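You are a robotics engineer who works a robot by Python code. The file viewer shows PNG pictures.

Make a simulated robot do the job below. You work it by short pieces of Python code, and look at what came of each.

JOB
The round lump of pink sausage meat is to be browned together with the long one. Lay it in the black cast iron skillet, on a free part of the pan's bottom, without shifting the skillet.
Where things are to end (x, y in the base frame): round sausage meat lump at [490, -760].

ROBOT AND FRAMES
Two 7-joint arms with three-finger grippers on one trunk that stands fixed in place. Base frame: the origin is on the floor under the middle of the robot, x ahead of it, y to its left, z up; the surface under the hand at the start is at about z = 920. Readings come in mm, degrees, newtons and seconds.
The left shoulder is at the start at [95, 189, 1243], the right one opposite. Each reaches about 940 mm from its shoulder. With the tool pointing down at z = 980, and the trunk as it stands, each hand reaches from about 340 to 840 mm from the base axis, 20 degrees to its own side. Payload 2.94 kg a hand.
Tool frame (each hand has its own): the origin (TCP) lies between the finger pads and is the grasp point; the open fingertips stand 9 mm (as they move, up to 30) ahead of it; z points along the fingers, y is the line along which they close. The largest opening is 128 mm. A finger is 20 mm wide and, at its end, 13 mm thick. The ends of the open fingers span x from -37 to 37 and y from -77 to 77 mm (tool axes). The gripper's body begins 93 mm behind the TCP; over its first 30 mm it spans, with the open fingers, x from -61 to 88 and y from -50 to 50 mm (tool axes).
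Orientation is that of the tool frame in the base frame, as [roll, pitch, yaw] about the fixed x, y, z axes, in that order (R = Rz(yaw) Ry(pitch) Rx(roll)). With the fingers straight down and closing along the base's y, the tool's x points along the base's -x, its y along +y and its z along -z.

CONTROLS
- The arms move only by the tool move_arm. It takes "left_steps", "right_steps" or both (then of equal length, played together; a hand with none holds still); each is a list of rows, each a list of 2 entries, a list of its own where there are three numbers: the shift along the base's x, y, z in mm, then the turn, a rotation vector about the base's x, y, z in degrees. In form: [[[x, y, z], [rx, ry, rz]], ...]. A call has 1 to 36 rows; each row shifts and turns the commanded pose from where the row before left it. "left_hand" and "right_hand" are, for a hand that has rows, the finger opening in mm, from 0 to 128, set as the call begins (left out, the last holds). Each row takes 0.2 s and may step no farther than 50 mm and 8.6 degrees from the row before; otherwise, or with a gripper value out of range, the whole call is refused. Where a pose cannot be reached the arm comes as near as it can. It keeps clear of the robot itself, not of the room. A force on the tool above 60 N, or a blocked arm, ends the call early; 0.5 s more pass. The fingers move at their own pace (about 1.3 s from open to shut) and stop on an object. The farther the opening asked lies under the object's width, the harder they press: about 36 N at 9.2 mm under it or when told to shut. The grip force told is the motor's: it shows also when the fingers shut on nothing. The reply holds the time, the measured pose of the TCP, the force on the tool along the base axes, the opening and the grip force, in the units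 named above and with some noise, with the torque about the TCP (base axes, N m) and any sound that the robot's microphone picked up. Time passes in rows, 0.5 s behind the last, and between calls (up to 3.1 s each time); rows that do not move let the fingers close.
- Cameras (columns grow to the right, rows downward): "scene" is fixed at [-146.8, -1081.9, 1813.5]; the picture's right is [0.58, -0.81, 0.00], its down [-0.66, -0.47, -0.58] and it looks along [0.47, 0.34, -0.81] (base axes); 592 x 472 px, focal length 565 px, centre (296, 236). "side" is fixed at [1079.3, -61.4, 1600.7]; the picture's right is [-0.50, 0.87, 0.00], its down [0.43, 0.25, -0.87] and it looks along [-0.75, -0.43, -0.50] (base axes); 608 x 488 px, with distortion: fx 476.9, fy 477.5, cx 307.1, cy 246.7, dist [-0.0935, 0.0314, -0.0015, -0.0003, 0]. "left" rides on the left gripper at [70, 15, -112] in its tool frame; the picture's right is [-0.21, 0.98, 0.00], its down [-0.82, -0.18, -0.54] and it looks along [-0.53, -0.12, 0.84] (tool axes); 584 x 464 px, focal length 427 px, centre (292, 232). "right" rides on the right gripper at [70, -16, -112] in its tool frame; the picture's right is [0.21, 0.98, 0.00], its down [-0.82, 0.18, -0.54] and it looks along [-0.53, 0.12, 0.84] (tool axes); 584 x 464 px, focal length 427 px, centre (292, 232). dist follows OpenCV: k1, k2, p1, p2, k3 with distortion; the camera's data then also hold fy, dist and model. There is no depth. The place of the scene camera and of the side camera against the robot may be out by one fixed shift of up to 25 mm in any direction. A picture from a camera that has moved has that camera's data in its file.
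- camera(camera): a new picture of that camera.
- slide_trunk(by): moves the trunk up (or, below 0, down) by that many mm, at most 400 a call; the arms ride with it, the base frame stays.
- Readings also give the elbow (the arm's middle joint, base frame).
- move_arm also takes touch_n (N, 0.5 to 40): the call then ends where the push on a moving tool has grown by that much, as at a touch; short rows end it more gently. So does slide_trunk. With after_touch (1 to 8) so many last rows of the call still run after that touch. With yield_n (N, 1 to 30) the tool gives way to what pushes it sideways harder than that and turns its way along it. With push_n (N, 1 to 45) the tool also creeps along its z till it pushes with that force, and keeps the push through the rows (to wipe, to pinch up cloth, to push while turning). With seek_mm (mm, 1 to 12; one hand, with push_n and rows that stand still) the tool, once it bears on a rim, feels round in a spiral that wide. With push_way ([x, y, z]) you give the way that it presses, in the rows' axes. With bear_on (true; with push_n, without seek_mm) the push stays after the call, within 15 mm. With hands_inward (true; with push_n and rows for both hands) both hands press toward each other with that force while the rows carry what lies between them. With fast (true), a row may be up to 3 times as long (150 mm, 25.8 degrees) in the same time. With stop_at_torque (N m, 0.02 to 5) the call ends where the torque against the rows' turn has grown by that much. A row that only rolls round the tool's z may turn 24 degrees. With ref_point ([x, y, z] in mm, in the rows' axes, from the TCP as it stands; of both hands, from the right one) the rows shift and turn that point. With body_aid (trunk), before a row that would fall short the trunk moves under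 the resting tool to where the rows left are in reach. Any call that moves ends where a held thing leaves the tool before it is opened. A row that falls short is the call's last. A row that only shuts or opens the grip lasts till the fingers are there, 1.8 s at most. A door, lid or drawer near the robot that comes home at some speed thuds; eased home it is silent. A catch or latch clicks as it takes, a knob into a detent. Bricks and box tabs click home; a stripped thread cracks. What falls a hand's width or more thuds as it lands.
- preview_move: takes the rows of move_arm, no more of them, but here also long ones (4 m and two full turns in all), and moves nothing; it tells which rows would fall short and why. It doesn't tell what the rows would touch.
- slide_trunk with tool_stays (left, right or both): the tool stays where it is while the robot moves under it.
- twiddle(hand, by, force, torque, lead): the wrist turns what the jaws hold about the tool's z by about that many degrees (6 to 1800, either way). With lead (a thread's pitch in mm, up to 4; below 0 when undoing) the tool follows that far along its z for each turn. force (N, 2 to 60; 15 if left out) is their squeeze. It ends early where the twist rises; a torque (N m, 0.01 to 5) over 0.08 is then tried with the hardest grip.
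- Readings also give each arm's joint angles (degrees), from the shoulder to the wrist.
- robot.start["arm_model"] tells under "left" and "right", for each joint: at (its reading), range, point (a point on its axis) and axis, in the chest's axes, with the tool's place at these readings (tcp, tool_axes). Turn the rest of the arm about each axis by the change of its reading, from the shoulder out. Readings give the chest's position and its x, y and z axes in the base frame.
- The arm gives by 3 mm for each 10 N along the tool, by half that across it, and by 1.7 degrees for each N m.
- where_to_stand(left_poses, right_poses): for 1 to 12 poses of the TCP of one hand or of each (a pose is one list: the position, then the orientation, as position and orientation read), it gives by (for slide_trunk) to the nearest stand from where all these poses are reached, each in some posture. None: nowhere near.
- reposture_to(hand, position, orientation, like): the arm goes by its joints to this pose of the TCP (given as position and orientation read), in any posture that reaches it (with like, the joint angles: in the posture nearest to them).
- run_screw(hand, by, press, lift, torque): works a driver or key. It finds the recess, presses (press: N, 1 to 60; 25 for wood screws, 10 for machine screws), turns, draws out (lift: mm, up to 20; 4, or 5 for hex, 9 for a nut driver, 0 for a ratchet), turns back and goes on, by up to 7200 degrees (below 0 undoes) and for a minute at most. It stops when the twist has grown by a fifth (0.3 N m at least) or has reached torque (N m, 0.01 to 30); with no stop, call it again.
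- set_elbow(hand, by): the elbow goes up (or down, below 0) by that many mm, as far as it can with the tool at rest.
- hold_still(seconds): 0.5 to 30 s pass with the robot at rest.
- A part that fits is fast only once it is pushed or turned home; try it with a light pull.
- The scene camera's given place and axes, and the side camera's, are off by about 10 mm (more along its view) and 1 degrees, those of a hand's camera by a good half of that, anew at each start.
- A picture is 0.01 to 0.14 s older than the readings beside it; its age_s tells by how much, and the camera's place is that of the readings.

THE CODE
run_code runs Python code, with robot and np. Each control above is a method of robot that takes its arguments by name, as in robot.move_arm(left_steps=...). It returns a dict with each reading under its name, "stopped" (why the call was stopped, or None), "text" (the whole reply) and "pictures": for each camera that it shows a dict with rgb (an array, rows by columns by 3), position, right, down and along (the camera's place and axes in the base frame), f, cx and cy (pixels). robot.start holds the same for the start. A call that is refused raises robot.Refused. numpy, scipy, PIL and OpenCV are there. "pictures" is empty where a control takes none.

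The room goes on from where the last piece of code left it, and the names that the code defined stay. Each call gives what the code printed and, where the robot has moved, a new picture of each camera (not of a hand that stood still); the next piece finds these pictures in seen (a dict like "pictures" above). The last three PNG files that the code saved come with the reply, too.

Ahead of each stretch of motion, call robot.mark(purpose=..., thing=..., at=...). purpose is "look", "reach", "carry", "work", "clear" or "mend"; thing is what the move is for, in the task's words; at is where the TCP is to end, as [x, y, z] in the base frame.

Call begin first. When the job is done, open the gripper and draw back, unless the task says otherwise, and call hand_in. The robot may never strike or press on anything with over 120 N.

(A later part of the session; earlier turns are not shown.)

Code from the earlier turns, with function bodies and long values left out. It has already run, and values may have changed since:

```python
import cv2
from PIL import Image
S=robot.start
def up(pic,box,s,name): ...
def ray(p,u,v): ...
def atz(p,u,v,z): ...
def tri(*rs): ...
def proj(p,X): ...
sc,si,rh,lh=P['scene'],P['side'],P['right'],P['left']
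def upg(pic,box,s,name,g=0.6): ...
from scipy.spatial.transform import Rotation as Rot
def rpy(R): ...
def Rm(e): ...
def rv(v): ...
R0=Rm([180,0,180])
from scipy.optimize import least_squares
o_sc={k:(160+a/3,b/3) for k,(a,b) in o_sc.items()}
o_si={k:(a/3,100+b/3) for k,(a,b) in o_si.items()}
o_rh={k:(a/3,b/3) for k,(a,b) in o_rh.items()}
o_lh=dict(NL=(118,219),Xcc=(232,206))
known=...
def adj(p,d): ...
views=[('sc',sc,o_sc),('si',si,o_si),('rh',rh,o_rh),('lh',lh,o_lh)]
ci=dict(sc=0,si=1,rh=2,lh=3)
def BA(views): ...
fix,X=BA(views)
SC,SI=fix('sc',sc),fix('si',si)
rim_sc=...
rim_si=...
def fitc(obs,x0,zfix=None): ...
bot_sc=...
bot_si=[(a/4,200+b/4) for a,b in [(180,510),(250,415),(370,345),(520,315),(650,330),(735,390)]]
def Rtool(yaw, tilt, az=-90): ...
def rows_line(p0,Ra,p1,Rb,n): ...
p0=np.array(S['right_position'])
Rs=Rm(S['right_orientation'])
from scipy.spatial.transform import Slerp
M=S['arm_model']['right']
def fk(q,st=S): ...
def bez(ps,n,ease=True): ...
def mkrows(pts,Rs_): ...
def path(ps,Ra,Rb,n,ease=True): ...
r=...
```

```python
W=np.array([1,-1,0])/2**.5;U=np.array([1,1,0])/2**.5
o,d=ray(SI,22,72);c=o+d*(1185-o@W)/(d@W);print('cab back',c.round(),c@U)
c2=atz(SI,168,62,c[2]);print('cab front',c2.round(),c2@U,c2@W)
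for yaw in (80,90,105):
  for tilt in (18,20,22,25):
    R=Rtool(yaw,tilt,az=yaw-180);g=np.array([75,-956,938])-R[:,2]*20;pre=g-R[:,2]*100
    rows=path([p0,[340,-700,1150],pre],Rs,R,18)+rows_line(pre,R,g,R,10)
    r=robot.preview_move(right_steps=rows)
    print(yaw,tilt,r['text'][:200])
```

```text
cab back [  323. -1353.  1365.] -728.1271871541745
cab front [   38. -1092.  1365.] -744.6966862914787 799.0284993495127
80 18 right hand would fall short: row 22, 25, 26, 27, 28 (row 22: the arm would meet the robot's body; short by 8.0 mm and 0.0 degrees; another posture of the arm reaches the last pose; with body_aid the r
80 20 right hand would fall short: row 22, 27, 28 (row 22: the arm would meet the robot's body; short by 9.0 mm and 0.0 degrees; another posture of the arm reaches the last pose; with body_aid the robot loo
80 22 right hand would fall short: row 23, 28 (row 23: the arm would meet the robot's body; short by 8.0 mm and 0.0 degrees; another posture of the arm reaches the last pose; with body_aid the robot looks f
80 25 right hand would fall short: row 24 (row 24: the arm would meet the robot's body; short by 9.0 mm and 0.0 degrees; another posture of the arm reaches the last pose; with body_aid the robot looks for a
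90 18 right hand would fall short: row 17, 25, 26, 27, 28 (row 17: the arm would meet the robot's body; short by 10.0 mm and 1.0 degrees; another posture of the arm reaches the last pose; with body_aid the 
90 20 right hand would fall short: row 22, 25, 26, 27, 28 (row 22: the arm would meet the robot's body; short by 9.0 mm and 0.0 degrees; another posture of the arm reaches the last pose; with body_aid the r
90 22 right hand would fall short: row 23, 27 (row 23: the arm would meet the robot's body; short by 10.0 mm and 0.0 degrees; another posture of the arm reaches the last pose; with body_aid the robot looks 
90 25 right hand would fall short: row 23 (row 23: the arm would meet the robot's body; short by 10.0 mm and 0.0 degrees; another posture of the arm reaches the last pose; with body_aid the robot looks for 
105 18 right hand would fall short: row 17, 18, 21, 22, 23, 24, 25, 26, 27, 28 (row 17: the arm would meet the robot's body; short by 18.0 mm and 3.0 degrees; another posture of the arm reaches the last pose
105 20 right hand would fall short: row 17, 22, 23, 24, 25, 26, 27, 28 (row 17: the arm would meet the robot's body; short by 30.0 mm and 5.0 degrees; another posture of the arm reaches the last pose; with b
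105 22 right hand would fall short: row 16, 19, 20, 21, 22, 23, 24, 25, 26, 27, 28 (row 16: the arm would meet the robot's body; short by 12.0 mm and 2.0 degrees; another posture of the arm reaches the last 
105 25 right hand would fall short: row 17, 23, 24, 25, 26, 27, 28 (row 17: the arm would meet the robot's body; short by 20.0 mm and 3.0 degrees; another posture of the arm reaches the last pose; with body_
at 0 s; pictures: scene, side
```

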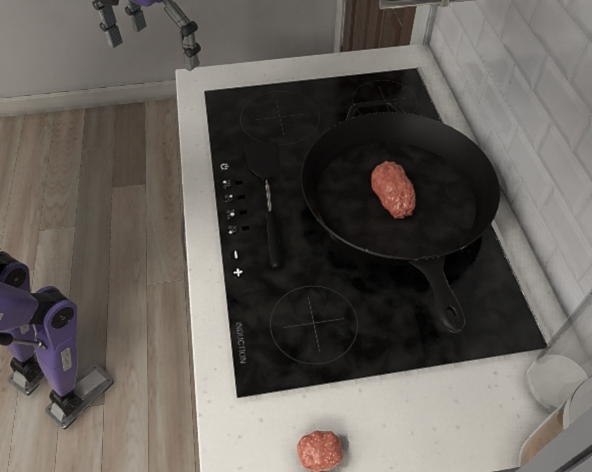

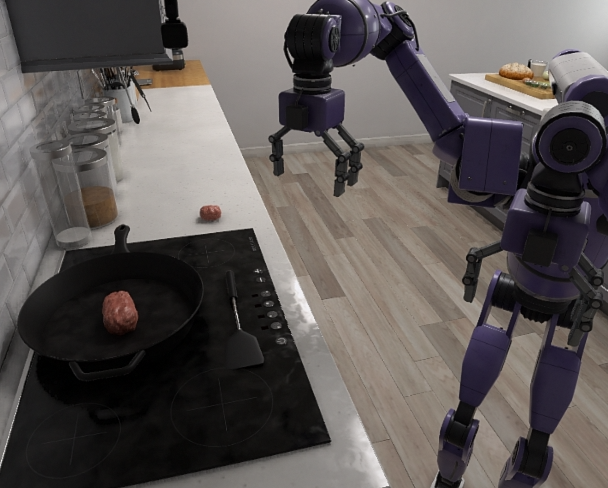

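```python
lo,hi=np.array(M['range']).T
def ik(p,R,q0,fixq=None,st=S,w=1e-3):
    def r(q):
        a,b,_=fk(q,st);e=np.r_[a-p,Rot.from_matrix(b@R.T).as_rotvec(degrees=True)*3,(q-q0)*w]
        if fixq: e=np.r_[e,(q[fixq[0]]-fixq[1])*3]
        return e
    s=least_squares(r,np.clip(q0,lo+.1,hi-.1),bounds=(lo,hi),max_nfev=60);return s.x,np.linalg.norm(s.fun[:6])
R=Rtool(90,23);g=np.array([75,-956,938])-R[:,2]*20
for nm,p in (('g',g),('pre',g-R[:,2]*100),('up',g+[0,0,100])):
  for q3 in range(-140,141,20):
    q,e=ik(p,R,np.array([60,120,q3,40,170,-60,100.]),(2,q3))
    if e<3: print(nm,q.round(),round(e,1),fk(q)[2][3].round())
```

```text
at 0 s; pictures: none, as the robot has not moved
```

```python
rng=np.random.default_rng(0)
for nm,p in (('g',g),('pre',g-R[:,2]*100)):
  out=[]
  for k in range(25):
    q,e=ik(p,R,rng.uniform(lo,hi))
    out.append((e,q))
  for e,q in sorted(out,key=lambda a:a[0])[:16]: print(nm,q.round(),round(e,1),fk(q)[2][3].round())
```

```text
g [   2.   62.   86.   52. -156.   87.   13.] 0.0 [  13. -535. 1087.]
g [   8.   62.   91.   52.   14.  -89. -172.] 0.0 [  36. -534. 1078.]
g [  69.  112. -147.   50.   19.   38.  -11.] 0.0 [ 107. -549. 1315.]
g [ -18.   65.   68.   51.   54.  -77. -154.] 0.0 [ -43. -540. 1143.]
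g [ 170.  110.  108.   44. -154.  -39.  168.] 0.0 [ 111. -548. 1310.]
g [ -24.   67.   62.   51. -118.   73.   28.] 0.0 [ -51. -542. 1165.]
g [ 15. 111. -98.  52.  27.  38. -13.] 0.0 [ 111. -550. 1315.]
g [ 47.  72. 127.  51. -47. -80. 158.] 0.0 [ 176. -537. 1125.]
g [ -19.   66.   66.   51.   56.  -76. -153.] 0.0 [ -46. -541. 1149.]
g [-42.  76.  46.  50. -89.  58.  32.] 0.0 [ -50. -548. 1239.]
g [ -21.   66.   65.   51.   58.  -75. -153.] 0.0 [ -48. -541. 1154.]
g [ -21.   67.   64.   51.   59.  -75. -153.] 0.0 [ -49. -542. 1156.]
g [ -41.   75.   47.   51.   90.  -59. -148.] 0.0 [ -52. -548. 1235.]
g [ 32.  66. 114.  51. 156.  87. -12.] 0.0 [ 131. -534. 1087.]
g [ 52.  74. 132.  51. -55. -77. 155.] 0.0 [ 187. -538. 1143.]
g [   1.   62.   84.   52. -154.   87.   14.] 0.0 [   8. -536. 1090.]
pre [   3.  126.  -93.   67. -143.  -41.  159.] 0.0 [ 141. -511. 1397.]
pre [ 80.  80. 119.  65. 109.  80. -36.] 0.0 [ 243. -527. 1222.]
pre [  -8.  126.  -88.   67. -135.  -43.  156.] 0.0 [ 155. -512. 1389.]
pre [ 35.  67. 108.  67. 157. 103. -14.] 0.0 [ 143. -535. 1094.]
pre [-51.  69.  69.  66. -99.  72.  39.] 0.0 [-100. -528. 1266.]
pre [  37.   67.  109.   67.  -27. -103.  164.] 0.0 [ 153. -535. 1098.]
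pre [ 90.  82. 120.  65. 101.  73. -37.] 0.0 [ 245. -525. 1254.]
pre [109.  87. 117.  64.  87.  63. -38.] 0.0 [ 235. -521. 1306.]
pre [ 46.  69. 112.  66. -37. -99. 159.] 0.0 [ 181. -533. 1116.]
pre [-59.  71.  66.  66. -90.  65.  39.] 0.0 [ -95. -526. 1297.]
pre [-38. 128. -74.  67.  66.  51. -31.] 0.0 [ 191. -512. 1359.]
pre [  -8.   62.   88.   67. -146.  100.   21.] 0.0 [ -29. -535. 1111.]
pre [  75.  134. -119.   66.  144.  -41. -161.] 0.0 [  14. -510. 1396.]
pre [ 89.  82. 120.  65. -79. -74. 143.] 0.0 [ 245. -525. 1253.]
pre [ 84.  81. 120.  65. 106.  77. -36.] 0.0 [ 244. -526. 1236.]
pre [-41. 128. -73.  67.  68.  52. -32.] 0.0 [ 194. -513. 1355.]
at 0 s; pictures: none, as the robot has not moved
```

```python
def sim(rows,p,R,q,st=S,pr=True):
    p=np.array(p,float)
    for i,(d,w) in enumerate(rows):
        p=p+d;R=rv(w)@R;q,e=ik(p,R,q,st=st,w=2e-2)
        if pr and i%2: print(i+1,p.round(),q.round(),round(e,1),fk(q,st)[2][3].round())
    return q
for yaw in (-90,-75,-105):
  for tilt in (18,20,22,25):
    R=Rtool(yaw,tilt,az=yaw);g=np.array([75,-956,938])-R[:,2]*20;pre=g-R[:,2]*100
    Rp=Rtool(-45,tilt,az=-45);t=np.array([490,-760,950])-Rp[:,2]*20
    rows=path([p0,[340,-700,1150],pre],Rs,R,16)+rows_line(pre,R,g,R,6)+path([g,g+[0,50,180],t+[-60,30,200],t],R,Rp,14)
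    r=robot.preview_move(right_steps=rows)
    print(yaw,tilt,r['text'][:230])
    if yaw==-90 and tilt==22: sim(rows,p0,Rs,np.array(M['at']))
```

```text
-90 18 right hand would fall short: row 19, 20, 21, 22 (row 19: the arm would meet the robot's body; short by 17.0 mm and 0.0 degrees; another posture of the arm reaches the last pose; with body_aid the robot looks for a place from which
-90 20 right hand would fall short: row 19, 21, 22 (row 19: the arm would meet the robot's body; short by 8.0 mm and 0.0 degrees; another posture of the arm reaches the last pose; with body_aid the robot looks for a place from which the 
-90 22 right hand would fall short: row 20, 22 (row 20: the arm would meet the robot's body; short by 16.0 mm and 0.0 degrees; another posture of the arm reaches the last pose; with body_aid the robot looks for a place from which the row
2 [ 354. -488. 1242.] [ 63. 146. -41. 108. 133. -85.   5.] 0.0 [  12. -447. 1479.]
4 [ 336. -563. 1209.] [ 65. 147. -53. 105. 129. -77.   7.] 0.0 [ 1.000e+00 -4.470e+02  1.476e+03]
6 [ 307. -635. 1177.] [ 67. 147. -65. 101. 125. -70.  11.] 0.0 [  -7. -453. 1467.]
8 [ 269. -703. 1146.] [ 67. 147. -76.  96. 125. -63.  14.] 0.0 [  -9. -457. 1461.]
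10 [ 223. -767. 1117.] [ 68. 145. -87.  90. 126. -56.  17.] 0.0 [  -8. -467. 1450.]
12 [ 170. -826. 1090.] [ 71. 142. -98.  82. 128. -50.  19.] 0.0 [  -4. -482. 1433.]
14 [ 112. -880. 1064.] [  76.  138. -110.   71.  134.  -46.   21.] 0.0 [ 1.000e+00 -5.000e+02  1.407e+03]
16 [  75. -911. 1049.] [  81.  135. -120.   63.  139.  -45.   21.] 0.0 [   5. -513. 1386.]
18 [  75. -924. 1018.] [  88.  131. -129.   59.  142.  -43.   18.] 0.0 [  17. -526. 1363.]
20 [  75. -936.  987.] [  98.  127. -142.   53.  147.  -41.   14.] 0.0 [  32. -538. 1336.]
22 [  75. -949.  957.] [ 134.  135. -147.   43.  112.  -51.   22.] 0.0 [   2. -542. 1266.]
24 [  86. -929. 1008.] [ 118.  138. -129.   55.  109.  -54.   23.] 0.0 [ -28. -529. 1304.]
26 [ 142. -886. 1070.] [ 107.  142. -110.   70.  104.  -60.   28.] 0.0 [ -48. -512. 1340.]
28 [ 219. -841. 1100.] [ 103.  141. -100.   79.  101.  -63.   33.] 0.0 [ -38. -511. 1355.]
30 [ 305. -800. 1104.] [103. 136. -95.  84.  98. -65.  36.] 0.0 [  -6. -522. 1356.]
32 [ 390. -767. 1079.] [103. 127. -96.  84.  97. -62.  38.] 0.0 [  46. -536. 1348.]
34 [ 460. -751. 1020.] [ 101.  117. -101.   79.  100.  -53.   35.] 0.0 [ 110. -543. 1334.]
36 [ 485. -755.  969.] [  98.  110. -105.   73.  107.  -45.   28.] 0.0 [ 148. -543. 1320.]
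-90 25 right hand would fall short: row 20 (row 20: the arm would meet the robot's body; short by 16.0 mm and 0.0 degrees; another posture of the arm reaches the last pose; with body_aid the robot looks for a place from which the rows ar
-75 18 right hand would fall short: row 17, 19, 20, 21, 22 (row 17: the arm would meet the robot's body; short by 16.0 mm and 0.0 degrees; another posture of the arm reaches the last pose; with body_aid the robot looks for a place from w
-75 20 right hand would fall short: row 17, 19, 20, 21, 22 (row 17: the arm would meet the robot's body; short by 8.0 mm and 0.0 degrees; another posture of the arm reaches the last pose; with body_aid the robot looks for a place from wh
-75 22 right hand would fall short: row 17, 20, 21, 22 (row 17: the arm would meet the robot's body; short by 9.0 mm and 0.0 degrees; another posture of the arm reaches the last pose; with body_aid the robot looks for a place from which 
-75 25 right hand would fall short: row 10, 21 (row 10: the arm would meet the robot's body; short by 35.0 mm and 5.0 degrees; another posture of the arm reaches the last pose; with body_aid the robot looks for a place from which the row
-105 18 right hand would fall short: row 20, 21, 22 (row 20: joint 3, 5 at its end (1 is at the shoulder); short by 10.0 mm and 0.0 degrees; another posture of the arm reaches the last pose; with body_aid the robot looks for a place from 
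-105 20 right hand would fall short: row 21, 22 (row 21: joint 3, 5 at its end (1 is at the shoulder); short by 14.0 mm and 0.0 degrees; another posture of the arm reaches the last pose; with body_aid the robot looks for a place from whic
-105 22 right hand would fall short: row 22 (row 22: joint 3, 5 at its end (1 is at the shoulder); short by 18.0 mm and 0.0 degrees; another posture of the arm reaches the last pose; with body_aid the robot looks for a place from which th
-105 25 right hand would fall short: row 22 (row 22: joint 3, 5 at its end (1 is at the shoulder); short by 5.0 mm and 0.0 degrees; another posture of the arm reaches the last pose; with body_aid the robot looks for a place from which the
at 0 s; pictures: scene, side
```

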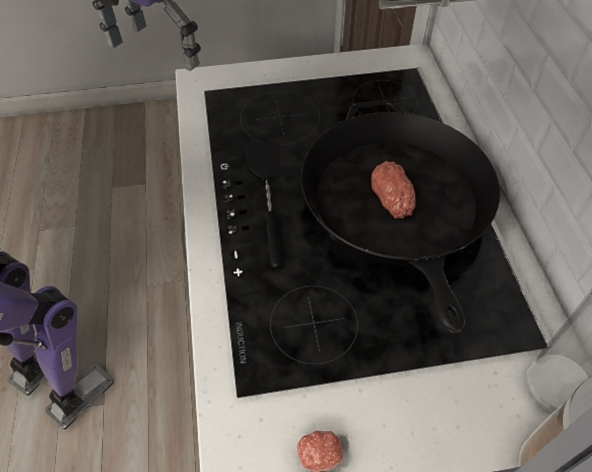

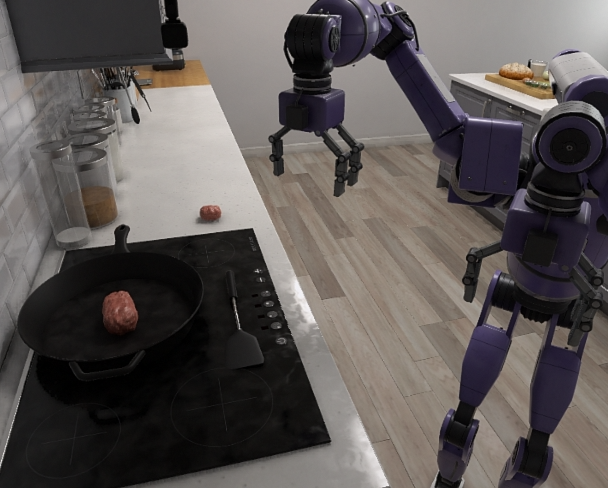

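```python
qs=np.array(M['at'])
def jpath(q1,pr=False):
    P1=fk(q1)[0];dev=0;L=0;last=p0;zmin=1e9
    for s in np.linspace(0,1,21):
        p,Rr,pts=fk(qs+(q1-qs)*s);d=P1-p0;tt=np.clip((p-p0)@d/(d@d),0,1);dev=max(dev,np.linalg.norm(p-p0-tt*d));L+=np.linalg.norm(p-last);last=p;zmin=min(zmin,p[2])
        if pr: print(round(s,2),p.round(),round(p@W),round(p@U),'wrist',pts[5].round(),round(pts[5]@W),'elb',pts[3].round())
    return round(dev),round(L),round(zmin)
for yaw in (90,-90):
  R=Rtool(yaw,21);g=np.array([75,-956,938])-R[:,2]*20;pre=g-R[:,2]*110
  for seed in ([15,120,-97,65,27,40,-15],[15,120,-97,65,-150,-40,-15],[60,130,-115,65,150,-40,15],[90,82,120,65,-79,-74,143],[109,87,117,64,87,63,-38],[-41,75,47,65,90,-59,30]):
    for dq in (-40,-20,0,20,40):
        q,e=ik(pre,R,np.array(seed,float),(0,seed[0]+dq))
        if e<1:
            qg,eg=ik(g,R,q,w=2e-2)
            print(yaw,q.round(),jpath(q),fk(q)[2][3].round(),'->',qg.round(),round(eg,1))
```

```text
90 [-25. 126. -81.  64.  55.  51. -26.] (231, 811, 1050) [ 173. -514. 1372.] -> [-14. 110. -70.  48.  27.  42. -11.] 0.0
90 [ -5. 126. -91.  64.  42.  47. -21.] (234, 809, 1055) [ 150. -513. 1389.] -> [  1. 110. -84.  48.  26.  42. -11.] 0.0
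90 [  15.  126. -100.   64.   27.   44.  -14.] (241, 814, 1059) [ 124. -512. 1401.] -> [ 16. 110. -99.  48.  26.  42. -11.] 0.0
90 [  35.  128. -108.   63.   10.   42.   -6.] (255, 827, 1059) [  94. -512. 1408.] -> [  30.  110. -113.   48.   25.   42.  -11.] 0.0
90 [  55.  130. -115.   63.  -11.   42.    5.] (280, 854, 1059) [  58. -511. 1407.] -> [  43.  110. -125.   47.   25.   43.  -12.] 0.0
90 [ -25.  126.  -81.   64. -125.  -51.  154.] (347, 1097, 1053) [ 173. -514. 1372.] -> [ -14.  110.  -70.   48. -153.  -42.  169.] 0.0
90 [  -5.  126.  -90.   64. -138.  -47.  159.] (360, 1130, 1054) [ 150. -513. 1389.] -> [   1.  110.  -84.   48. -153.  -42.  169.] 0.0
90 [  15.  126. -100.   64. -153.  -44.  166.] (373, 1173, 1056) [ 124. -512. 1401.] -> [  16.  110.  -99.   48. -154.  -42.  169.] 0.0
90 [  55.  130. -115.   63.  -11.   42.    5.] (280, 854, 1059) [  58. -511. 1407.] -> [  43.  110. -125.   47.   25.   43.  -12.] 0.0
90 [  20.  127. -102.   64.   23.   43.  -12.] (243, 816, 1059) [ 117. -512. 1403.] -> [  19.  110. -103.   48.   26.   42.  -11.] 0.0
90 [  40.  128. -110.   63.    5.   42.   -3.] (260, 832, 1059) [  86. -511. 1408.] -> [  33.  110. -116.   47.   25.   42.  -11.] 0.0
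90 [  60.  131. -116.   63.  164.  -42. -172.] (119, 648, 1052) [  48. -511. 1405.] -> [  89.  120. -147.   54.  164.  -34. -171.] 14.7
90 [  80.  135. -119.   62.  140.  -47. -160.] (105, 634, 1059) [   7. -511. 1389.] -> [  89.  120. -147.   54.  164.  -34. -171.] 14.7
90 [ 100.  140. -118.   61.  116.  -55. -152.] (103, 631, 1059) [ -34. -513. 1354.] -> [ 138.  135. -147.   40.  110.  -54. -159.] 0.0
90 [ 50.  73. 113.  63. -43. -98. 157.] (457, 1343, 1059) [ 189. -538. 1143.] -> [ 41.  71. 124.  47. -40. -84. 162.] 0.0
90 [ 70.  79. 118.  62. -64. -87. 149.] (545, 1552, 1059) [ 226. -533. 1201.] -> [ 53.  77. 136.  47. -60. -76. 156.] 0.0
90 [ 90.  84. 119.  62. -81. -76. 145.] (619, 1738, 1059) [ 236. -528. 1260.] -> [ 62.  83. 146.  46. -78. -68. 153.] 0.0
90 [110.  89. 116.  61. -96. -66. 145.] (669, 1885, 1059) [ 227. -524. 1310.] -> [ 149.  113.  134.   40. -163.  -43.  172.] 0.1
90 [ 130.   92.  110.   61. -109.  -58.  147.] (700, 1991, 1059) [ 209. -521. 1347.] -> [ 158.  112.  123.   39. -161.  -43.  171.] 0.1
90 [ 69.  79. 118.  62. 117.  88. -31.] (731, 2260, 1059) [ 225. -533. 1198.] -> [ 52.  77. 135.  47. 121.  76. -24.] 0.0
90 [ 89.  84. 119.  62.  99.  76. -35.] (777, 2356, 1059) [ 236. -528. 1258.] -> [ 62.  83. 145.  46. 103.  69. -27.] 0.0
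90 [109.  88. 116.  61.  84.  66. -35.] (806, 2422, 1059) [ 228. -524. 1308.] -> [149. 113. 134.  40.  17.  43.  -8.] 0.1
90 [129.  92. 110.  61.  71.  58. -33.] (819, 2459, 1059) [ 209. -521. 1345.] -> [158. 113. 124.  39.  19.  43.  -9.] 0.1
90 [149.  93. 102.  60.  59.  52. -30.] (828, 2475, 1059) [ 187. -519. 1372.] -> [168. 112. 111.  39.  22.  43.  -9.] 0.0
90 [ -66.   74.   66.   63.   99.  -64. -144.] (279, 922, 959) [ -80. -527. 1322.] -> [ -41.   78.   43.   47.   96.  -59. -151.] 0.0
90 [ -61.   73.   67.   63.   93.  -67. -143.] (273, 914, 972) [ -86. -528. 1305.] -> [ -38.   76.   46.   47.   90.  -62. -151.] 0.0
90 [ -41.   68.   74.   64.   72.  -82. -145.] (251, 890, 1029) [ -90. -534. 1230.] -> [ -25.   70.   59.   47.   68.  -72. -153.] 0.0
90 [ -21.   65.   83.   64.   49.  -96. -153.] (241, 890, 1059) [ -58. -539. 1159.] -> [ -11.   66.   73.   48.   46.  -82. -159.] 0.0
90 [  -1.   65.   92.   64.   24. -105. -166.] (261, 939, 1059) [   5. -542. 1110.] -> [   4.   64.   87.   48.   22.  -88. -169.] 0.0
-90 [-25. 126. -81.  64.  55.  51. 154.] (232, 811, 1050) [ 172. -514. 1372.] -> [-14. 110. -70.  48.  27.  42. 169.] 0.0
-90 [ -5. 126. -91.  64.  42.  47. 159.] (234, 810, 1055) [ 150. -513. 1389.] -> [  1. 110. -84.  48.  26.  42. 169.] 0.0
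-90 [  15.  126. -100.   64.   27.   44.  166.] (241, 814, 1059) [ 124. -512. 1401.] -> [ 16. 110. -99.  48.  26.  42. 169.] 0.0
-90 [ -25.  126.  -81.   64. -125.  -51.  -26.] (347, 1097, 1053) [ 173. -514. 1372.] -> [ -14.  110.  -70.   48. -153.  -42.  -11.] 0.0
-90 [  -5.  126.  -91.   64. -138.  -47.  -21.] (360, 1131, 1055) [ 150. -513. 1389.] -> [   1.  110.  -84.   48. -153.  -42.  -11.] 0.0
-90 [  15.  126. -100.   64. -153.  -44.  -14.] (373, 1173, 1056) [ 124. -512. 1401.] -> [  16.  110.  -99.   48. -154.  -42.  -11.] 0.0
-90 [  60.  131. -116.   63.  164.  -42.    8.] (119, 648, 1052) [  49. -511. 1405.] -> [  89.  120. -147.   54.  164.  -34.    9.] 14.8
-90 [  80.  135. -119.   62.  140.  -47.   19.] (105, 634, 1059) [   7. -512. 1389.] -> [  89.  120. -147.   54.  164.  -34.    9.] 14.8
-90 [ 100.  140. -118.   61.  116.  -55.   28.] (103, 631, 1059) [ -34. -513. 1354.] -> [ 138.  135. -147.   40.  110.  -54.   21.] 0.0
-90 [ 50.  73. 113.  63. -43. -98. -23.] (457, 1344, 1059) [ 188. -538. 1143.] -> [ 41.  71. 124.  47. -40. -84. -17.] 0.0
-90 [ 70.  79. 118.  62. -64. -87. -31.] (545, 1552, 1059) [ 226. -533. 1201.] -> [ 53.  77. 136.  47. -60. -76. -24.] 0.0
-90 [ 90.  84. 119.  62. -81. -76. -35.] (619, 1738, 1059) [ 236. -528. 1260.] -> [ 62.  83. 146.  46. -78. -68. -27.] 0.0
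-90 [110.  89. 116.  61. -96. -66. -35.] (669, 1885, 1059) [ 227. -524. 1310.] -> [ 149.  113.  134.   40. -163.  -43.   -8.] 0.1
-90 [ 130.   92.  110.   61. -109.  -58.  -33.] (700, 1991, 1059) [ 208. -521. 1347.] -> [ 158.  113.  123.   39. -161.  -43.   -9.] 0.1
-90 [-66.  74.  66.  63.  99. -64.  36.] (279, 922, 959) [ -80. -527. 1322.] -> [-41.  78.  43.  47.  96. -59.  29.] 0.0
-90 [-61.  73.  67.  63.  93. -67.  37.] (273, 914, 972) [ -86. -528. 1305.] -> [-38.  76.  46.  47.  90. -62.  29.] 0.0
-90 [-41.  68.  74.  64.  72. -82.  35.] (251, 890, 1029) [ -90. -534. 1230.] -> [-25.  70.  59.  47.  68. -72.  27.] 0.0
-90 [-21.  65.  83.  64.  49. -96.  27.] (241, 890, 1059) [ -58. -539. 1159.] -> [-11.  66.  73.  48.  46. -82.  21.] 0.0
-90 [  -1.   65.   92.   64.   24. -105.   14.] (261, 939, 1059) [   5. -542. 1110.] -> [  4.  64.  87.  48.  22. -88.  11.] 0.0
at 0 s; pictures: none, as the robot has not moved
```

```python
for dz,dx,db in ((0,0,0),(-60,0,0),(-100,0,0),(-100,10,8),(-100,20,15),(-140,0,0),(-140,20,15)):
    st=dict(S);st['chest position']=np.array(S['chest position'])+[dx,0,dz];st['chest axes']=(rv([0,db,0])@np.array(S['chest axes']).T).T
    for tilt in (20,24):
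        R=Rtool(-90,tilt);g=np.array([75,-956,938])-R[:,2]*20
        o=[]
        for q5 in (110,130,150):
            q,e=ik(g,R,np.array([100,130,-135,50,q5,-45,15.]),(4,q5),st=st);o.append((q.round().astype(int).tolist(),round(float(e),1)))
        print(dz,dx,db,tilt,o)
```

```text
0 0 0 20 [([139, 135, -147, 39, 110, -55, 19], 1.8), ([117, 131, -147, 50, 129, -43, 20], 15.0), ([98, 124, -147, 55, 150, -36, 15], 18.6)]
0 0 0 24 [([130, 136, -145, 47, 110, -48, 25], 0.0), ([113, 131, -147, 54, 130, -38, 23], 8.5), ([97, 124, -147, 56, 150, -32, 16], 10.8)]
-60 0 0 20 [([128, 134, -134, 40, 110, -61, 19], 0.0), ([116, 129, -141, 41, 130, -55, 16], 0.0), ([104, 125, -146, 42, 150, -51, 10], 0.0)]
-60 0 0 24 [([119, 136, -131, 50, 110, -53, 25], 0.0), ([105, 131, -136, 51, 130, -46, 20], 0.0), ([91, 127, -137, 51, 150, -42, 13], 0.0)]
-100 0 0 20 [([122, 133, -126, 40, 110, -65, 19], 0.0), ([108, 130, -132, 41, 130, -59, 15], 0.0), ([93, 126, -135, 42, 150, -55, 9], 0.0)]
-100 0 0 24 [([114, 136, -123, 50, 110, -57, 24], 0.0), ([98, 132, -127, 50, 130, -51, 19], 0.0), ([83, 128, -127, 51, 150, -46, 12], 0.0)]
-100 10 8 20 [([126, 136, -122, 39, 110, -65, 17], 0.0), ([114, 133, -130, 40, 130, -60, 14], 0.0), ([101, 129, -135, 41, 150, -56, 8], 0.0)]
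-100 10 8 24 [([119, 139, -120, 49, 110, -58, 23], 0.0), ([106, 135, -126, 50, 130, -51, 18], 0.0), ([92, 131, -129, 50, 150, -47, 11], 0.0)]
-100 20 15 20 [([131, 138, -119, 39, 110, -66, 16], 0.0), ([119, 135, -127, 39, 130, -60, 12], 0.0), ([108, 131, -134, 40, 150, -56, 7], 0.0)]
-100 20 15 24 [([125, 142, -118, 49, 110, -59, 22], 0.0), ([112, 138, -124, 49, 130, -52, 17], 0.0), ([99, 134, -129, 50, 150, -47, 10], 0.0)]
-140 0 0 20 [([116, 133, -118, 38, 110, -69, 17], 0.0), ([102, 130, -124, 39, 130, -63, 14], 0.0), ([86, 126, -127, 39, 150, -60, 9], 0.0)]
-140 0 0 24 [([109, 136, -116, 48, 110, -62, 23], 0.0), ([93, 133, -119, 49, 130, -55, 18], 0.0), ([77, 130, -120, 49, 150, -50, 12], 0.0)]
-140 20 15 20 [([126, 137, -112, 36, 110, -70, 14], 0.0), ([114, 135, -121, 36, 130, -65, 11], 0.0), ([103, 132, -128, 37, 150, -61, 6], 0.0)]
-140 20 15 24 [([121, 142, -111, 47, 110, -63, 20], 0.0), ([108, 139, -118, 47, 130, -56, 16], 0.0), ([95, 136, -123, 48, 150, -52, 9], 0.0)]
at 0 s; pictures: none, as the robot has not moved
```

```python
robot.mark(purpose="reach",thing="round lump of pink sausage meat",at=[75,-949,957])
r=robot.slide_trunk(by=-100);print(r['text']);S1=r
p1=np.array(r['right_position']);R1=Rm(r['right_orientation'])
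for yaw in (-90,-82,-98):
  for tilt in (18,20,22,24):
    R=Rtool(yaw,tilt,az=yaw);g=np.array([75,-956,938])-R[:,2]*20;pre=g-R[:,2]*100
    Rp=Rtool(-45,tilt,az=-45);t=np.array([490,-760,950])-Rp[:,2]*20
    rows=path([p1,[350,-720,1120],pre],R1,R,16)+rows_line(pre,R,g,R,6)+path([g,g+[0,50,180],t+[-60,30,200],t],R,Rp,14)
    print(yaw,tilt,robot.preview_move(right_steps=rows)['text'][:200])
```

```text
time_s: 1.7
left_position: [490.1, -43.4, 1089.1]
left_orientation: [-179.7, -1.7, -180.0]
left_ft_force: [0.3, -0.8, -0.4]
left_moment: [-0.03, -0.02, 0.01]
left_grip_width: 127.9
left_finger_force: 0.0
left_joint angles: [121.5, 42.3, -48.7, 103.1, -77.2, 115.2, -88.1]
left_elbow: [473.1, 260.3, 1178.3]
right_position: [359.0, -442.3, 1162.0]
right_orientation: [179.9, -0.1, -180.0]
right_ft_force: [0.9, -0.2, -0.6]
right_moment: [-0.01, -0.02, -0.01]
right_grip_width: 127.9
right_finger_force: 0.1
right_joint angles: [80.7, 143.1, -37.5, 111.2, 132.2, -95.1, 8.4]
right_elbow: [26.8, -467.5, 1349.2]
trunk travel left (down, up): [-339.0, 208.0]
chest position: [66.7, -0.4, 1132.6]
chest axes: [[0.8421, -0.0001, -0.5393], [0.0, 1.0, -0.0001], [0.5393, 0.0001, 0.8421]]
-90 18 right hand would fall short: row 20, 22 (row 20: the arm would meet the robot's body; short by 16.0 mm and 0.0 degrees; another posture of the arm reaches the last pose; with body_aid the robot looks 
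-90 20 right hand would fall short: row 8, 9, 10, 11, 12, 13, 14, 15, 16, 31, 32 (row 8: the arm would meet the robot's body; short by 29.0 mm and 4.0 degrees; another posture of the arm reaches the last pos
-90 22 right hand would fall short: row 7, 8, 9, 10, 11, 12, 13, 14, 15, 16, 30, 31, 32 (row 7: the arm would meet the robot's body; short by 23.0 mm and 4.0 degrees; another posture of the arm reaches the l
-90 24 right hand would fall short: row 7, 8, 9, 10, 11, 12, 13, 14, 15, 16, 30, 31, 32 (row 7: the arm would meet the robot's body; short by 41.0 mm and 6.0 degrees; another posture of the arm reaches the l
-82 18 right hand would fall short: row 8, 9, 10, 11, 12, 13, 14, 15, 16, 31, 32 (row 8: the arm would meet the robot's body; short by 10.0 mm and 1.0 degrees; another posture of the arm reaches the last pos
-82 20 right hand would fall short: row 7, 8, 9, 10, 11, 12, 13, 14, 15, 16, 30, 31, 32 (row 7: the arm would meet the robot's body; short by 13.0 mm and 2.0 degrees; another posture of the arm reaches the l
-82 22 right hand would fall short: row 7, 8, 9, 10, 11, 12, 13, 14, 15, 16, 30, 31, 32 (row 7: the arm would meet the robot's body; short by 40.0 mm and 6.0 degrees; another posture of the arm reaches the l
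-82 24 right hand would fall short: row 6, 7, 8, 9, 10, 11, 12, 13, 14, 15, 16, 29, 30, 31, 32 (row 6: the arm would meet the robot's body; short by 16.0 mm and 2.0 degrees; another posture of the arm reache
-98 18 right hand would fall short: row 21 (row 21: the arm would meet the robot's body; short by 15.0 mm and 0.0 degrees; another posture of the arm reaches the last pose; with body_aid the robot looks for 
-98 20 right hand would fall short: row 10, 11, 12, 13, 14, 15, 16 (row 10: the arm would meet the robot's body; short by 34.0 mm and 6.0 degrees; another posture of the arm reaches the last pose; with body_
-98 22 right hand would fall short: row 8, 9, 10, 11, 12, 13, 14, 15, 16, 32 (row 8: the arm would meet the robot's body; short by 31.0 mm and 5.0 degrees; another posture of the arm reaches the last pose; w
-98 24 right hand would fall short: row 7, 8, 9, 10, 11, 12, 13, 14, 15, 16, 30, 31, 32 (row 7: the arm would meet the robot's body; short by 23.0 mm and 4.0 degrees; another posture of the arm reaches the l
at 2 s; pictures: scene, right, left, side
```

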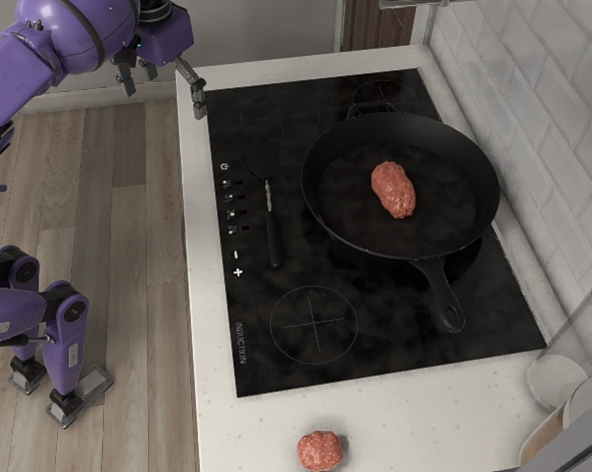

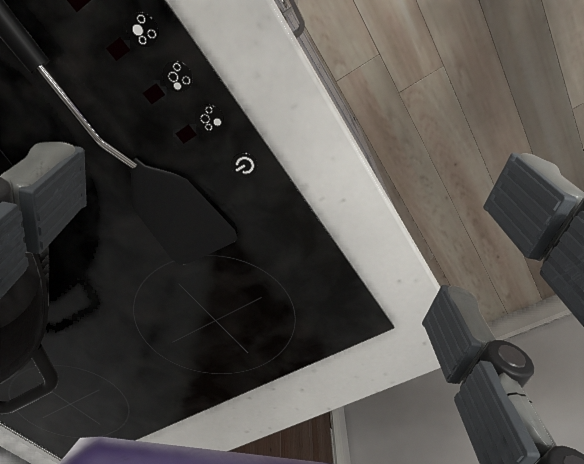

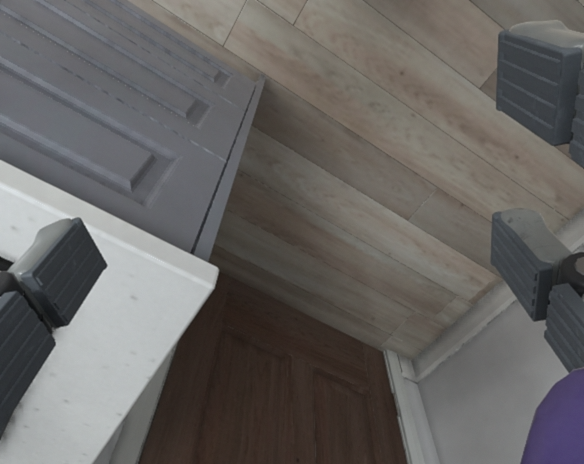

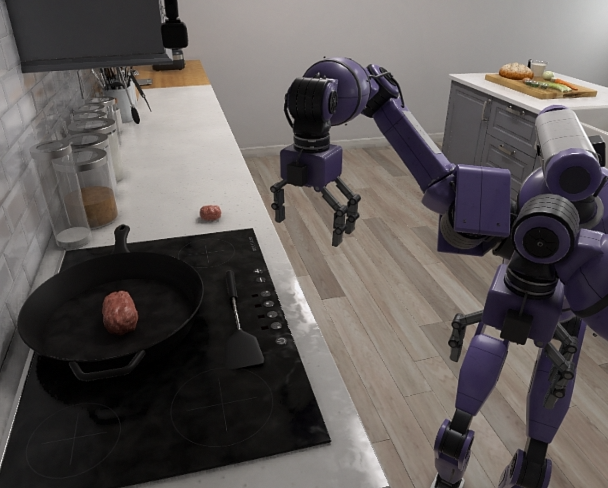

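```python
q1=np.array(S1['right_joint angles'])
def path2(ps,a,b,n,kt=1,ease=True,Rstart=None):
    # a,b = (yaw,tilt,az)
    pts,s=bez(ps,n,ease);a=np.array(a,float);b=np.array(b,float)
    Rr=[Rtool(*(a+(b-a)*[x,x**kt,x])) for x in s]
    if Rstart is not None: Rr[0]=Rstart
    return mkrows(pts,Rr)
for yaw in (-90,-98):
  for tilt in (19,21,23):
    R=Rtool(yaw,tilt,az=yaw);g=np.array([75,-956,938])-R[:,2]*20;pre=g+[0,15,80]
    Rp=Rtool(-45,tilt,az=-45);t=np.array([490,-760,950])-Rp[:,2]*20
    rows=path2([p1,[340,-760,1080],pre],(0,0,-90),(yaw,tilt,yaw),16,kt=2.5)+rows_line(pre,R,g,R,6)+path([g,g+[0,0,150],t+[-30,-20,170],t],R,Rp,14)
    print(yaw,tilt,robot.preview_move(right_steps=rows)['text'][:200])
    if yaw==-90 and tilt==21: sim(rows,p1,R1,q1,st=S1)
```

```text
-90 19 right hand would fall short: row 21, 22 (row 21: the arm would meet the robot's body; short by 6.0 mm and 0.0 degrees; another posture of the arm reaches the last pose; with body_aid the robot looks f
-90 21 every row is in reach
2 [ 355. -491. 1149.] [ 81. 145. -45. 107. 130. -93.   7.] 0.0 [  20. -467. 1350.]
4 [ 340. -571. 1129.] [ 81. 145. -55.  99. 127. -90.   7.] 0.0 [  19. -468. 1348.]
6 [ 315. -648. 1109.] [ 80. 144. -64.  90. 126. -87.   7.] 0.0 [  23. -473. 1343.]
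8 [ 280. -722. 1090.] [ 80. 143. -73.  80. 125. -83.   7.] 0.0 [  29. -481. 1334.]
10 [ 234. -790. 1073.] [ 81. 141. -83.  70. 126. -79.   9.] 0.0 [  33. -491. 1322.]
12 [ 179. -851. 1057.] [ 84. 139. -93.  60. 128. -74.  10.] 0.0 [  34. -501. 1307.]
14 [ 116. -905. 1044.] [  91.  137. -105.   51.  130.  -68.   13.] 0.0 [  28. -511. 1286.]
16 [  75. -934. 1037.] [  96.  137. -113.   45.  132.  -64.   14.] 0.0 [  21. -516. 1271.]
18 [  75. -939. 1010.] [ 100.  136. -118.   45.  132.  -61.   14.] 0.0 [  23. -521. 1259.]
20 [  75. -944.  983.] [ 105.  135. -124.   44.  133.  -59.   13.] 0.0 [  27. -527. 1245.]
22 [  75. -949.  957.] [ 111.  133. -131.   42.  133.  -57.   13.] 0.0 [  32. -533. 1230.]
24 [  91. -942. 1007.] [ 102.  135. -118.   44.  132.  -62.   10.] 0.0 [  28. -525. 1253.]
26 [ 157. -911. 1057.] [  91.  138. -100.   53.  127.  -65.   13.] 0.0 [  28. -510. 1288.]
28 [ 236. -875. 1079.] [ 85. 138. -88.  62. 123. -66.  17.] 0.0 [  38. -503. 1305.]
30 [ 317. -837. 1082.] [ 82. 135. -78.  67. 120. -67.  21.] 0.0 [  58. -506. 1307.]
32 [ 397. -799. 1064.] [ 80. 130. -70.  71. 115. -66.  24.] 0.0 [  88. -516. 1296.]
34 [ 464. -766. 1016.] [ 79. 123. -68.  73. 111. -63.  25.] 0.0 [ 121. -528. 1272.]
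36 [ 485. -755.  969.] [ 78. 120. -71.  74. 111. -56.  24.] 0.0 [ 136. -533. 1258.]
-90 23 every row is in reach
-98 19 right hand would fall short: row 22 (row 22: the arm would meet the robot's body; short by 7.0 mm and 0.0 degrees; another posture of the arm reaches the last pose; with body_aid the robot looks for a
-98 21 every row is in reach
-98 23 every row is in reach
at 2 s; pictures: scene, side
```

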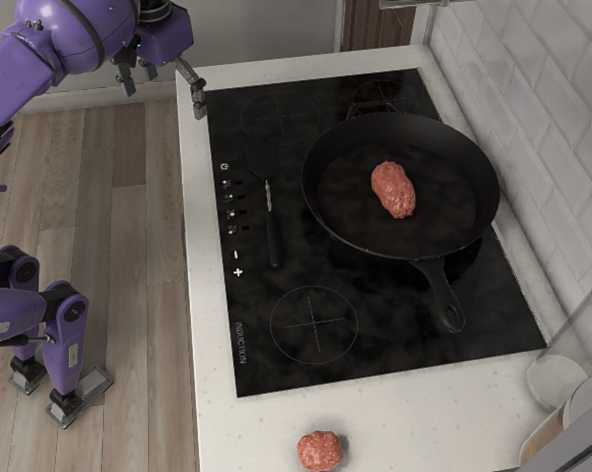

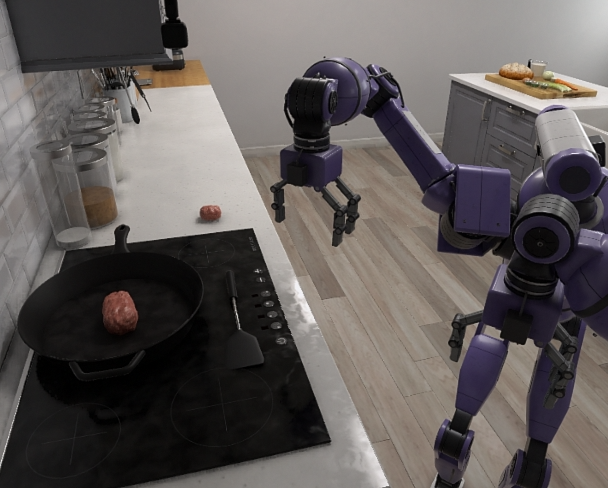

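```python
tilt=22
Rg=Rtool(-90,tilt);g=np.array([75,-956,938])-Rg[:,2]*20;pre=g+[0,15,75]
rows=path2([p1,[340,-760,1080],pre],(0,0,-90),(-90,tilt,-90),16,kt=2.5)
pv=robot.preview_move(right_steps=rows)['text'];print(pv)
if pv.startswith('every'):
    robot.mark(purpose="reach",thing="round lump of pink sausage meat",at=pre.round().tolist())
    r=robot.move_arm(right_steps=rows,right_hand=92);print(r['text']);S2=r
print(pre,rpy(Rg))
```

```text
every row is in reach
time_s: 5.4
left_position: [490.0, -44.1, 1087.7]
left_orientation: [-179.7, -1.7, -180.0]
left_ft_force: [0.4, -0.5, -0.5]
left_moment: [0.03, 0.0, 0.01]
left_grip_width: 127.9
left_finger_force: 0.2
left_joint angles: [121.3, 42.3, -48.8, 103.2, -77.3, 115.1, -88.2]
left_elbow: [473.1, 260.3, 1178.3]
right_position: [74.1, -935.2, 1029.5]
right_orientation: [180.0, 21.7, 89.9]
right_ft_force: [-0.6, 0.0, 0.0]
right_moment: [-0.02, 0.02, -0.01]
right_grip_width: 91.9
right_finger_force: 0.1
right_joint angles: [92.4, 136.6, -115.7, 46.8, 137.2, -60.1, 13.2]
right_elbow: [25.6, -513.3, 1278.9]
right joints allow a turn about the tool's z of: [160.0, -190.0]
trunk travel left (down, up): [-339.0, 208.0]
chest position: [67.1, -1.7, 1132.9]
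chest axes: [[0.8424, 0.0, -0.5389], [0.0, 1.0, 0.0001], [0.5389, -0.0001, 0.8424]]
[  75.         -933.50786813 1031.54367709] [180.  22.  90.]
at 5 s; pictures: scene, right, side
```

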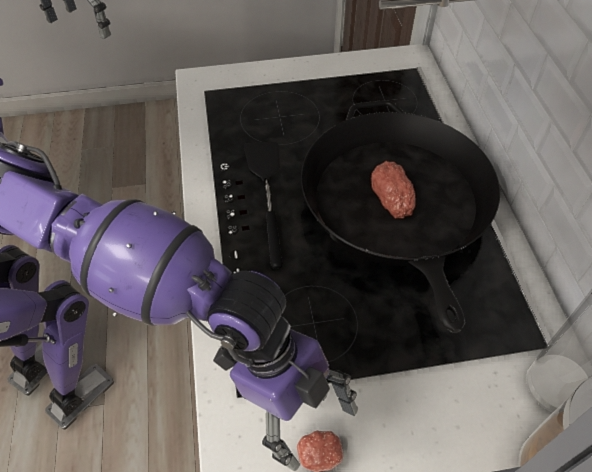

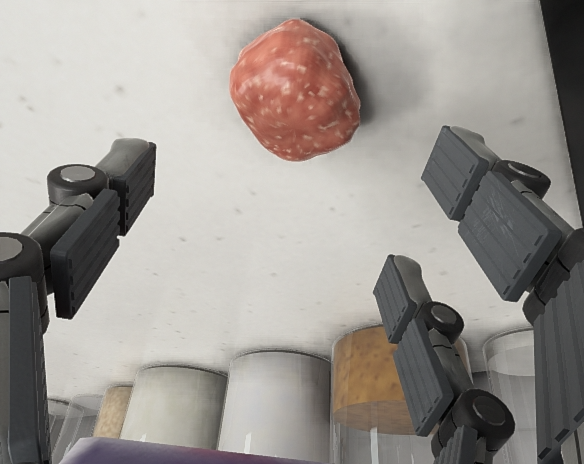

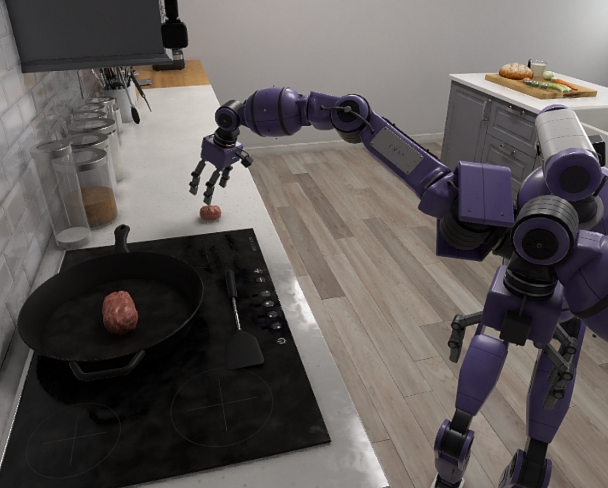

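```python
P2=dict(seen);RH=fix('rh',P2['right'])
def mask(p,box):
    a=p['rgb'].astype(float);m=((a[...,0]-a[...,1])>22)&(a[...,0]>1.22*a[...,1])
    mm=np.zeros_like(m);x0,y0,x1,y1=box;mm[y0:y1,x0:x1]=m[y0:y1,x0:x1]
    cs,_=cv2.findContours(mm.astype(np.uint8),cv2.RETR_EXTERNAL,cv2.CHAIN_APPROX_NONE);c=max(cs,key=cv2.contourArea)
    mo=cv2.moments(c);return c[:,0]+.5,(mo['m10']/mo['m00']+.5,mo['m01']/mo['m00']+.5)
ch,mh=mask(RH,(200,0,400,200));cs_,ms=mask(SC,(280,420,360,472));cd,md=mask(SI,(190,195,230,230))
print(mh,ms,md,tri(ray(RH,*mh),ray(SC,*ms),ray(SI,*md)),tri(ray(RH,*mh),ray(SC,*ms)))
print('raw cam',tri(ray(P2['right'],*mh),ray(SC,*ms)))
for uv in ((541,0),(583,226)):
    print('hob edge u',atz(RH,*uv,925)@U,atz(P2['right'],*uv,925)@U,X['NR']@U,X['FR']@U)
# superellipsoid fit by support
th,ph=np.meshgrid(np.linspace(0,2*np.pi,72,endpoint=False),np.linspace(-np.pi/2,np.pi/2,37))
sp=lambda v,e:np.sign(v)*np.abs(v)**e
dirs=np.array([[np.cos(a),np.sin(a)] for a in np.linspace(0,2*np.pi,24,endpoint=False)])
def projN(p,Xs):
    d=Xs-p['position'];c=np.c_[d@p['right'],d@p['down'],d@p['along']]
    K=np.array([[p['f'],0,p['cx']],[0,p.get('fy',p['f']),p['cy']],[0,0,1]])
    return cv2.projectPoints(c,np.zeros(3),np.zeros(3),K,np.array(p.get('dist',np.zeros(5))))[0][:,0]
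def shape(x):
    Q=np.c_[(x[3]*sp(np.cos(ph),x[7])*sp(np.cos(th),x[8])).ravel(),(x[4]*sp(np.cos(ph),x[7])*sp(np.sin(th),x[8])).ravel(),(x[5]*sp(np.sin(ph),x[7])).ravel()]
    return Q@rv([0,0,x[6]]).T+x[:3]
def rs(x):
    Q=shape(x);return np.concatenate([((projN(c,Q)@dirs.T).max(0)-(k@dirs.T).max(0)-.3)*w for c,k,w in ((RH,ch,.5),(SC,cs_,1.2),(SI,cd,1.5))])
s=least_squares(rs,[75,-956,938,33,28,19,-45,.8,.8],diff_step=1e-4);print(s.x.round(2),np.std(s.fun));lump=s.x
# fingertips in tool frame
pt=np.array(S2['right_position']);Rt=Rm(S2['right_orientation'])
def intool(c,u,v,y):
    o,d=ray(c,u,v);o=Rt.T@(o-pt);d=Rt.T@d;return (o+d*(y-o[1])/d[1]).round(1)
for c in (RH,P2['right']):
    print([intool(c,*a) for a in ((156,144,-46),(154,193,-46),(443,126,46),(420,177,46),(389,255,46),(374,291,46))])
upg(P2['scene'],(230,350,390,472),6,'a.png');upg(P2['side'],(170,120,270,240),8,'b.png')
```

```text
(295.53647470119773, 92.11644769224944) (320.1074606433949, 451.3510152863335) (210.70977011494253, 212.6831896551724) (array([  73.6, -954.8,  934.7]), [2.8, 2.0, 1.9]) (array([  74.9, -955.8,  928.9]), [0.7, 0.7])
raw cam (array([  72.3, -956.6,  936.1]), [1.5, 1.5])
hob edge u -514.0350665088387 -520.1579726267963 -518.0761391174317 -516.797125885085
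hob edge u -514.9013154630962 -521.3448129617644 -518.0761391174317 -516.797125885085
[ 7.4600e+01 -9.5511e+02  9.3464e+02  3.2820e+01  2.7840e+01  1.6990e+01
 -4.9920e+01  5.8000e-01  7.3000e-01] 1.0742355701785788
[array([ 14.5, -46. ,  13.3]), array([ -4. , -46. ,  14.2]), array([37.4, 46. , 23.3]), array([17.4, 46. , 24.5]), array([-17.3,  46. ,  22.9]), array([-36.5,  46. ,  22.7])]
[array([ 13.8, -46. ,   5.7]), array([ -3.4, -46. ,   6.4]), array([30.9, 46. , 31.2]), array([10.2, 46. , 32.4]), array([-25.8,  46. ,  30.6]), array([-45.8,  46. ,  30.3])]
at 5 s; pictures: a.png, b.png
```

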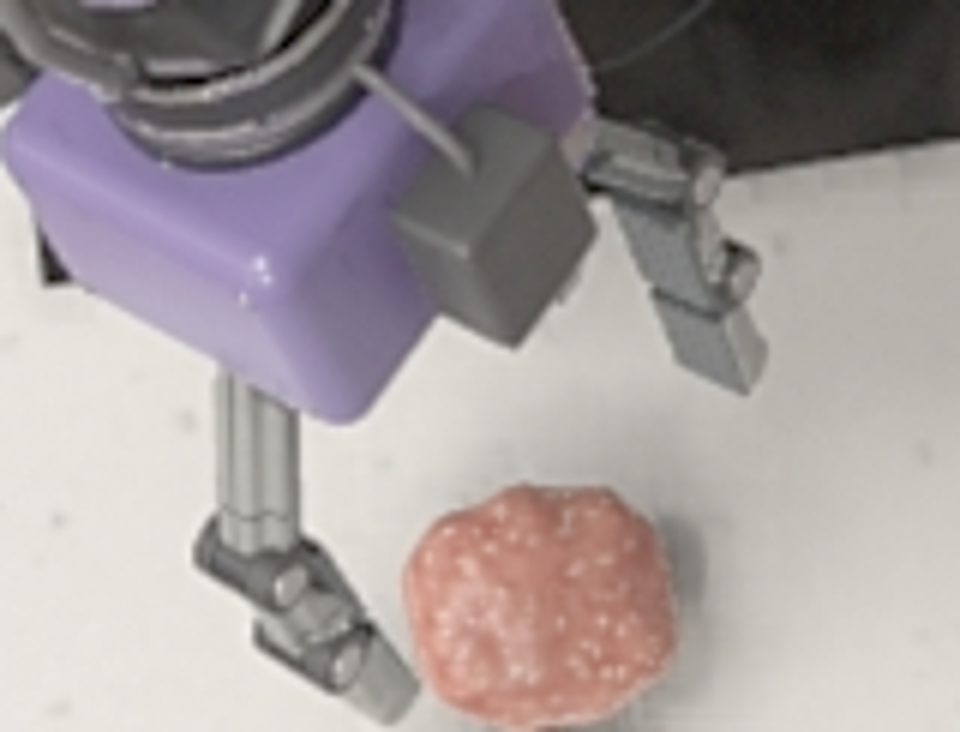

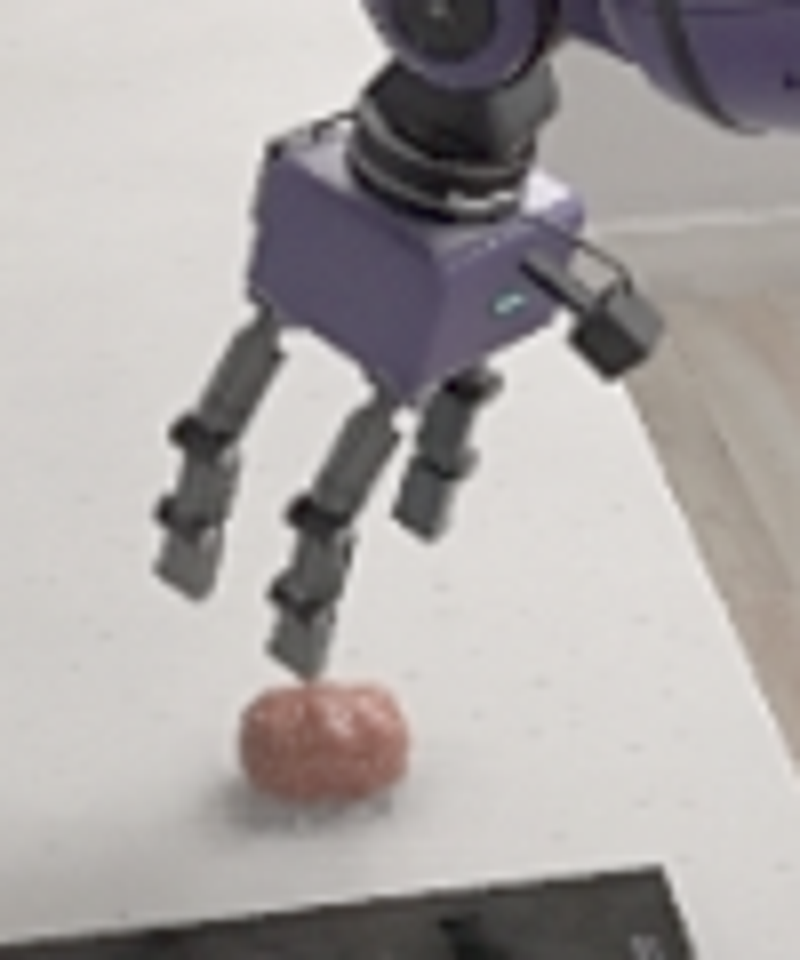

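```python
ol=np.array([atz(SC,u,v,935)[:2] for u,v in cs_]);oh=np.array([atz(RH,u,v,935)[:2] for u,v in ch])
c0=ol.mean(0);print(c0)
im=np.full((700,700,3),255,np.uint8)
tp=lambda q:np.c_[350+(q[:,0]-74.6)*7,350-(q[:,1]+955)*7].astype(np.int32)
cv2.polylines(im,[tp(ol)],True,(255,0,0),2);cv2.polylines(im,[tp(oh)],True,(0,0,255),1)
hull=cv2.convexHull(ol.astype(np.float32))[:,0];cv2.polylines(im,[tp(hull)],True,(0,150,0),1)
Image.fromarray(im).save('a.png');up(P2['right'],(200,0,400,180),5,'b.png')
H=np.concatenate([np.linspace(hull[i],hull[(i+1)%len(hull)],30) for i in range(len(hull))])-c0
for yaw in range(-120,-44,8):
    Rz=Rtool(yaw,0);x=H@Rz[:2,0];y=H@Rz[:2,1]
    m=np.abs(x)<10;i=np.argmin(np.where(m,y,99))
    print(yaw,'single',y[i].round(1),x[i].round(1),'lower',y[x>17].max().round(1),'upper',y[x<-17].max().round(1),'xext',x.min().round(),x.max().round())
for yaw,az,tl in ((-90,-90,22),(-75,-82,22),(-70,-80,23),(-65,-78,23),(-60,-75,24),(-60,-72,25)):
    R=Rtool(yaw,tl,az);g=np.array([74.6,-955,935])-R[:,2]*27
    print(yaw,az,tl,g.round(),robot.preview_move(right_steps=path([pre,g],Rg,R,7))['text'][:150])
```

```text
[  74.25096116 -956.52752487]
-120 single -33.2 -2.7 lower 29.1 upper 28.8 xext -30.0 30.0
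-112 single -33.5 -1.2 lower 27.1 upper 28.5 xext -30.0 31.0
-104 single -33.4 3.5 lower 24.5 upper 28.3 xext -32.0 32.0
-96 single -32.8 2.0 lower 23.5 upper 28.6 xext -33.0 33.0
-88 single -32.2 6.6 lower 23.4 upper 29.0 xext -34.0 34.0
-80 single -31.0 9.9 lower 24.0 upper 29.1 xext -35.0 34.0
-72 single -30.5 1.1 lower 24.3 upper 28.5 xext -35.0 35.0
-64 single -30.0 5.3 lower 24.2 upper 28.7 xext -34.0 35.0
-56 single -29.0 9.4 lower 24.6 upper 28.9 xext -33.0 34.0
-48 single -29.0 -1.1 lower 25.7 upper 27.3 xext -33.0 33.0
-90 -90 22 [  75. -945.  960.] every row is in reach
-75 -82 22 [  73. -945.  960.] every row is in reach
-70 -80 23 [  73. -945.  960.] every row is in reach
-65 -78 23 [  72. -945.  960.] every row is in reach
-60 -75 24 [  72. -944.  960.] every row is in reach
-60 -72 25 [  71. -944.  959.] every row is in reach
at 5 s; pictures: scene, side, a.png, b.png
```

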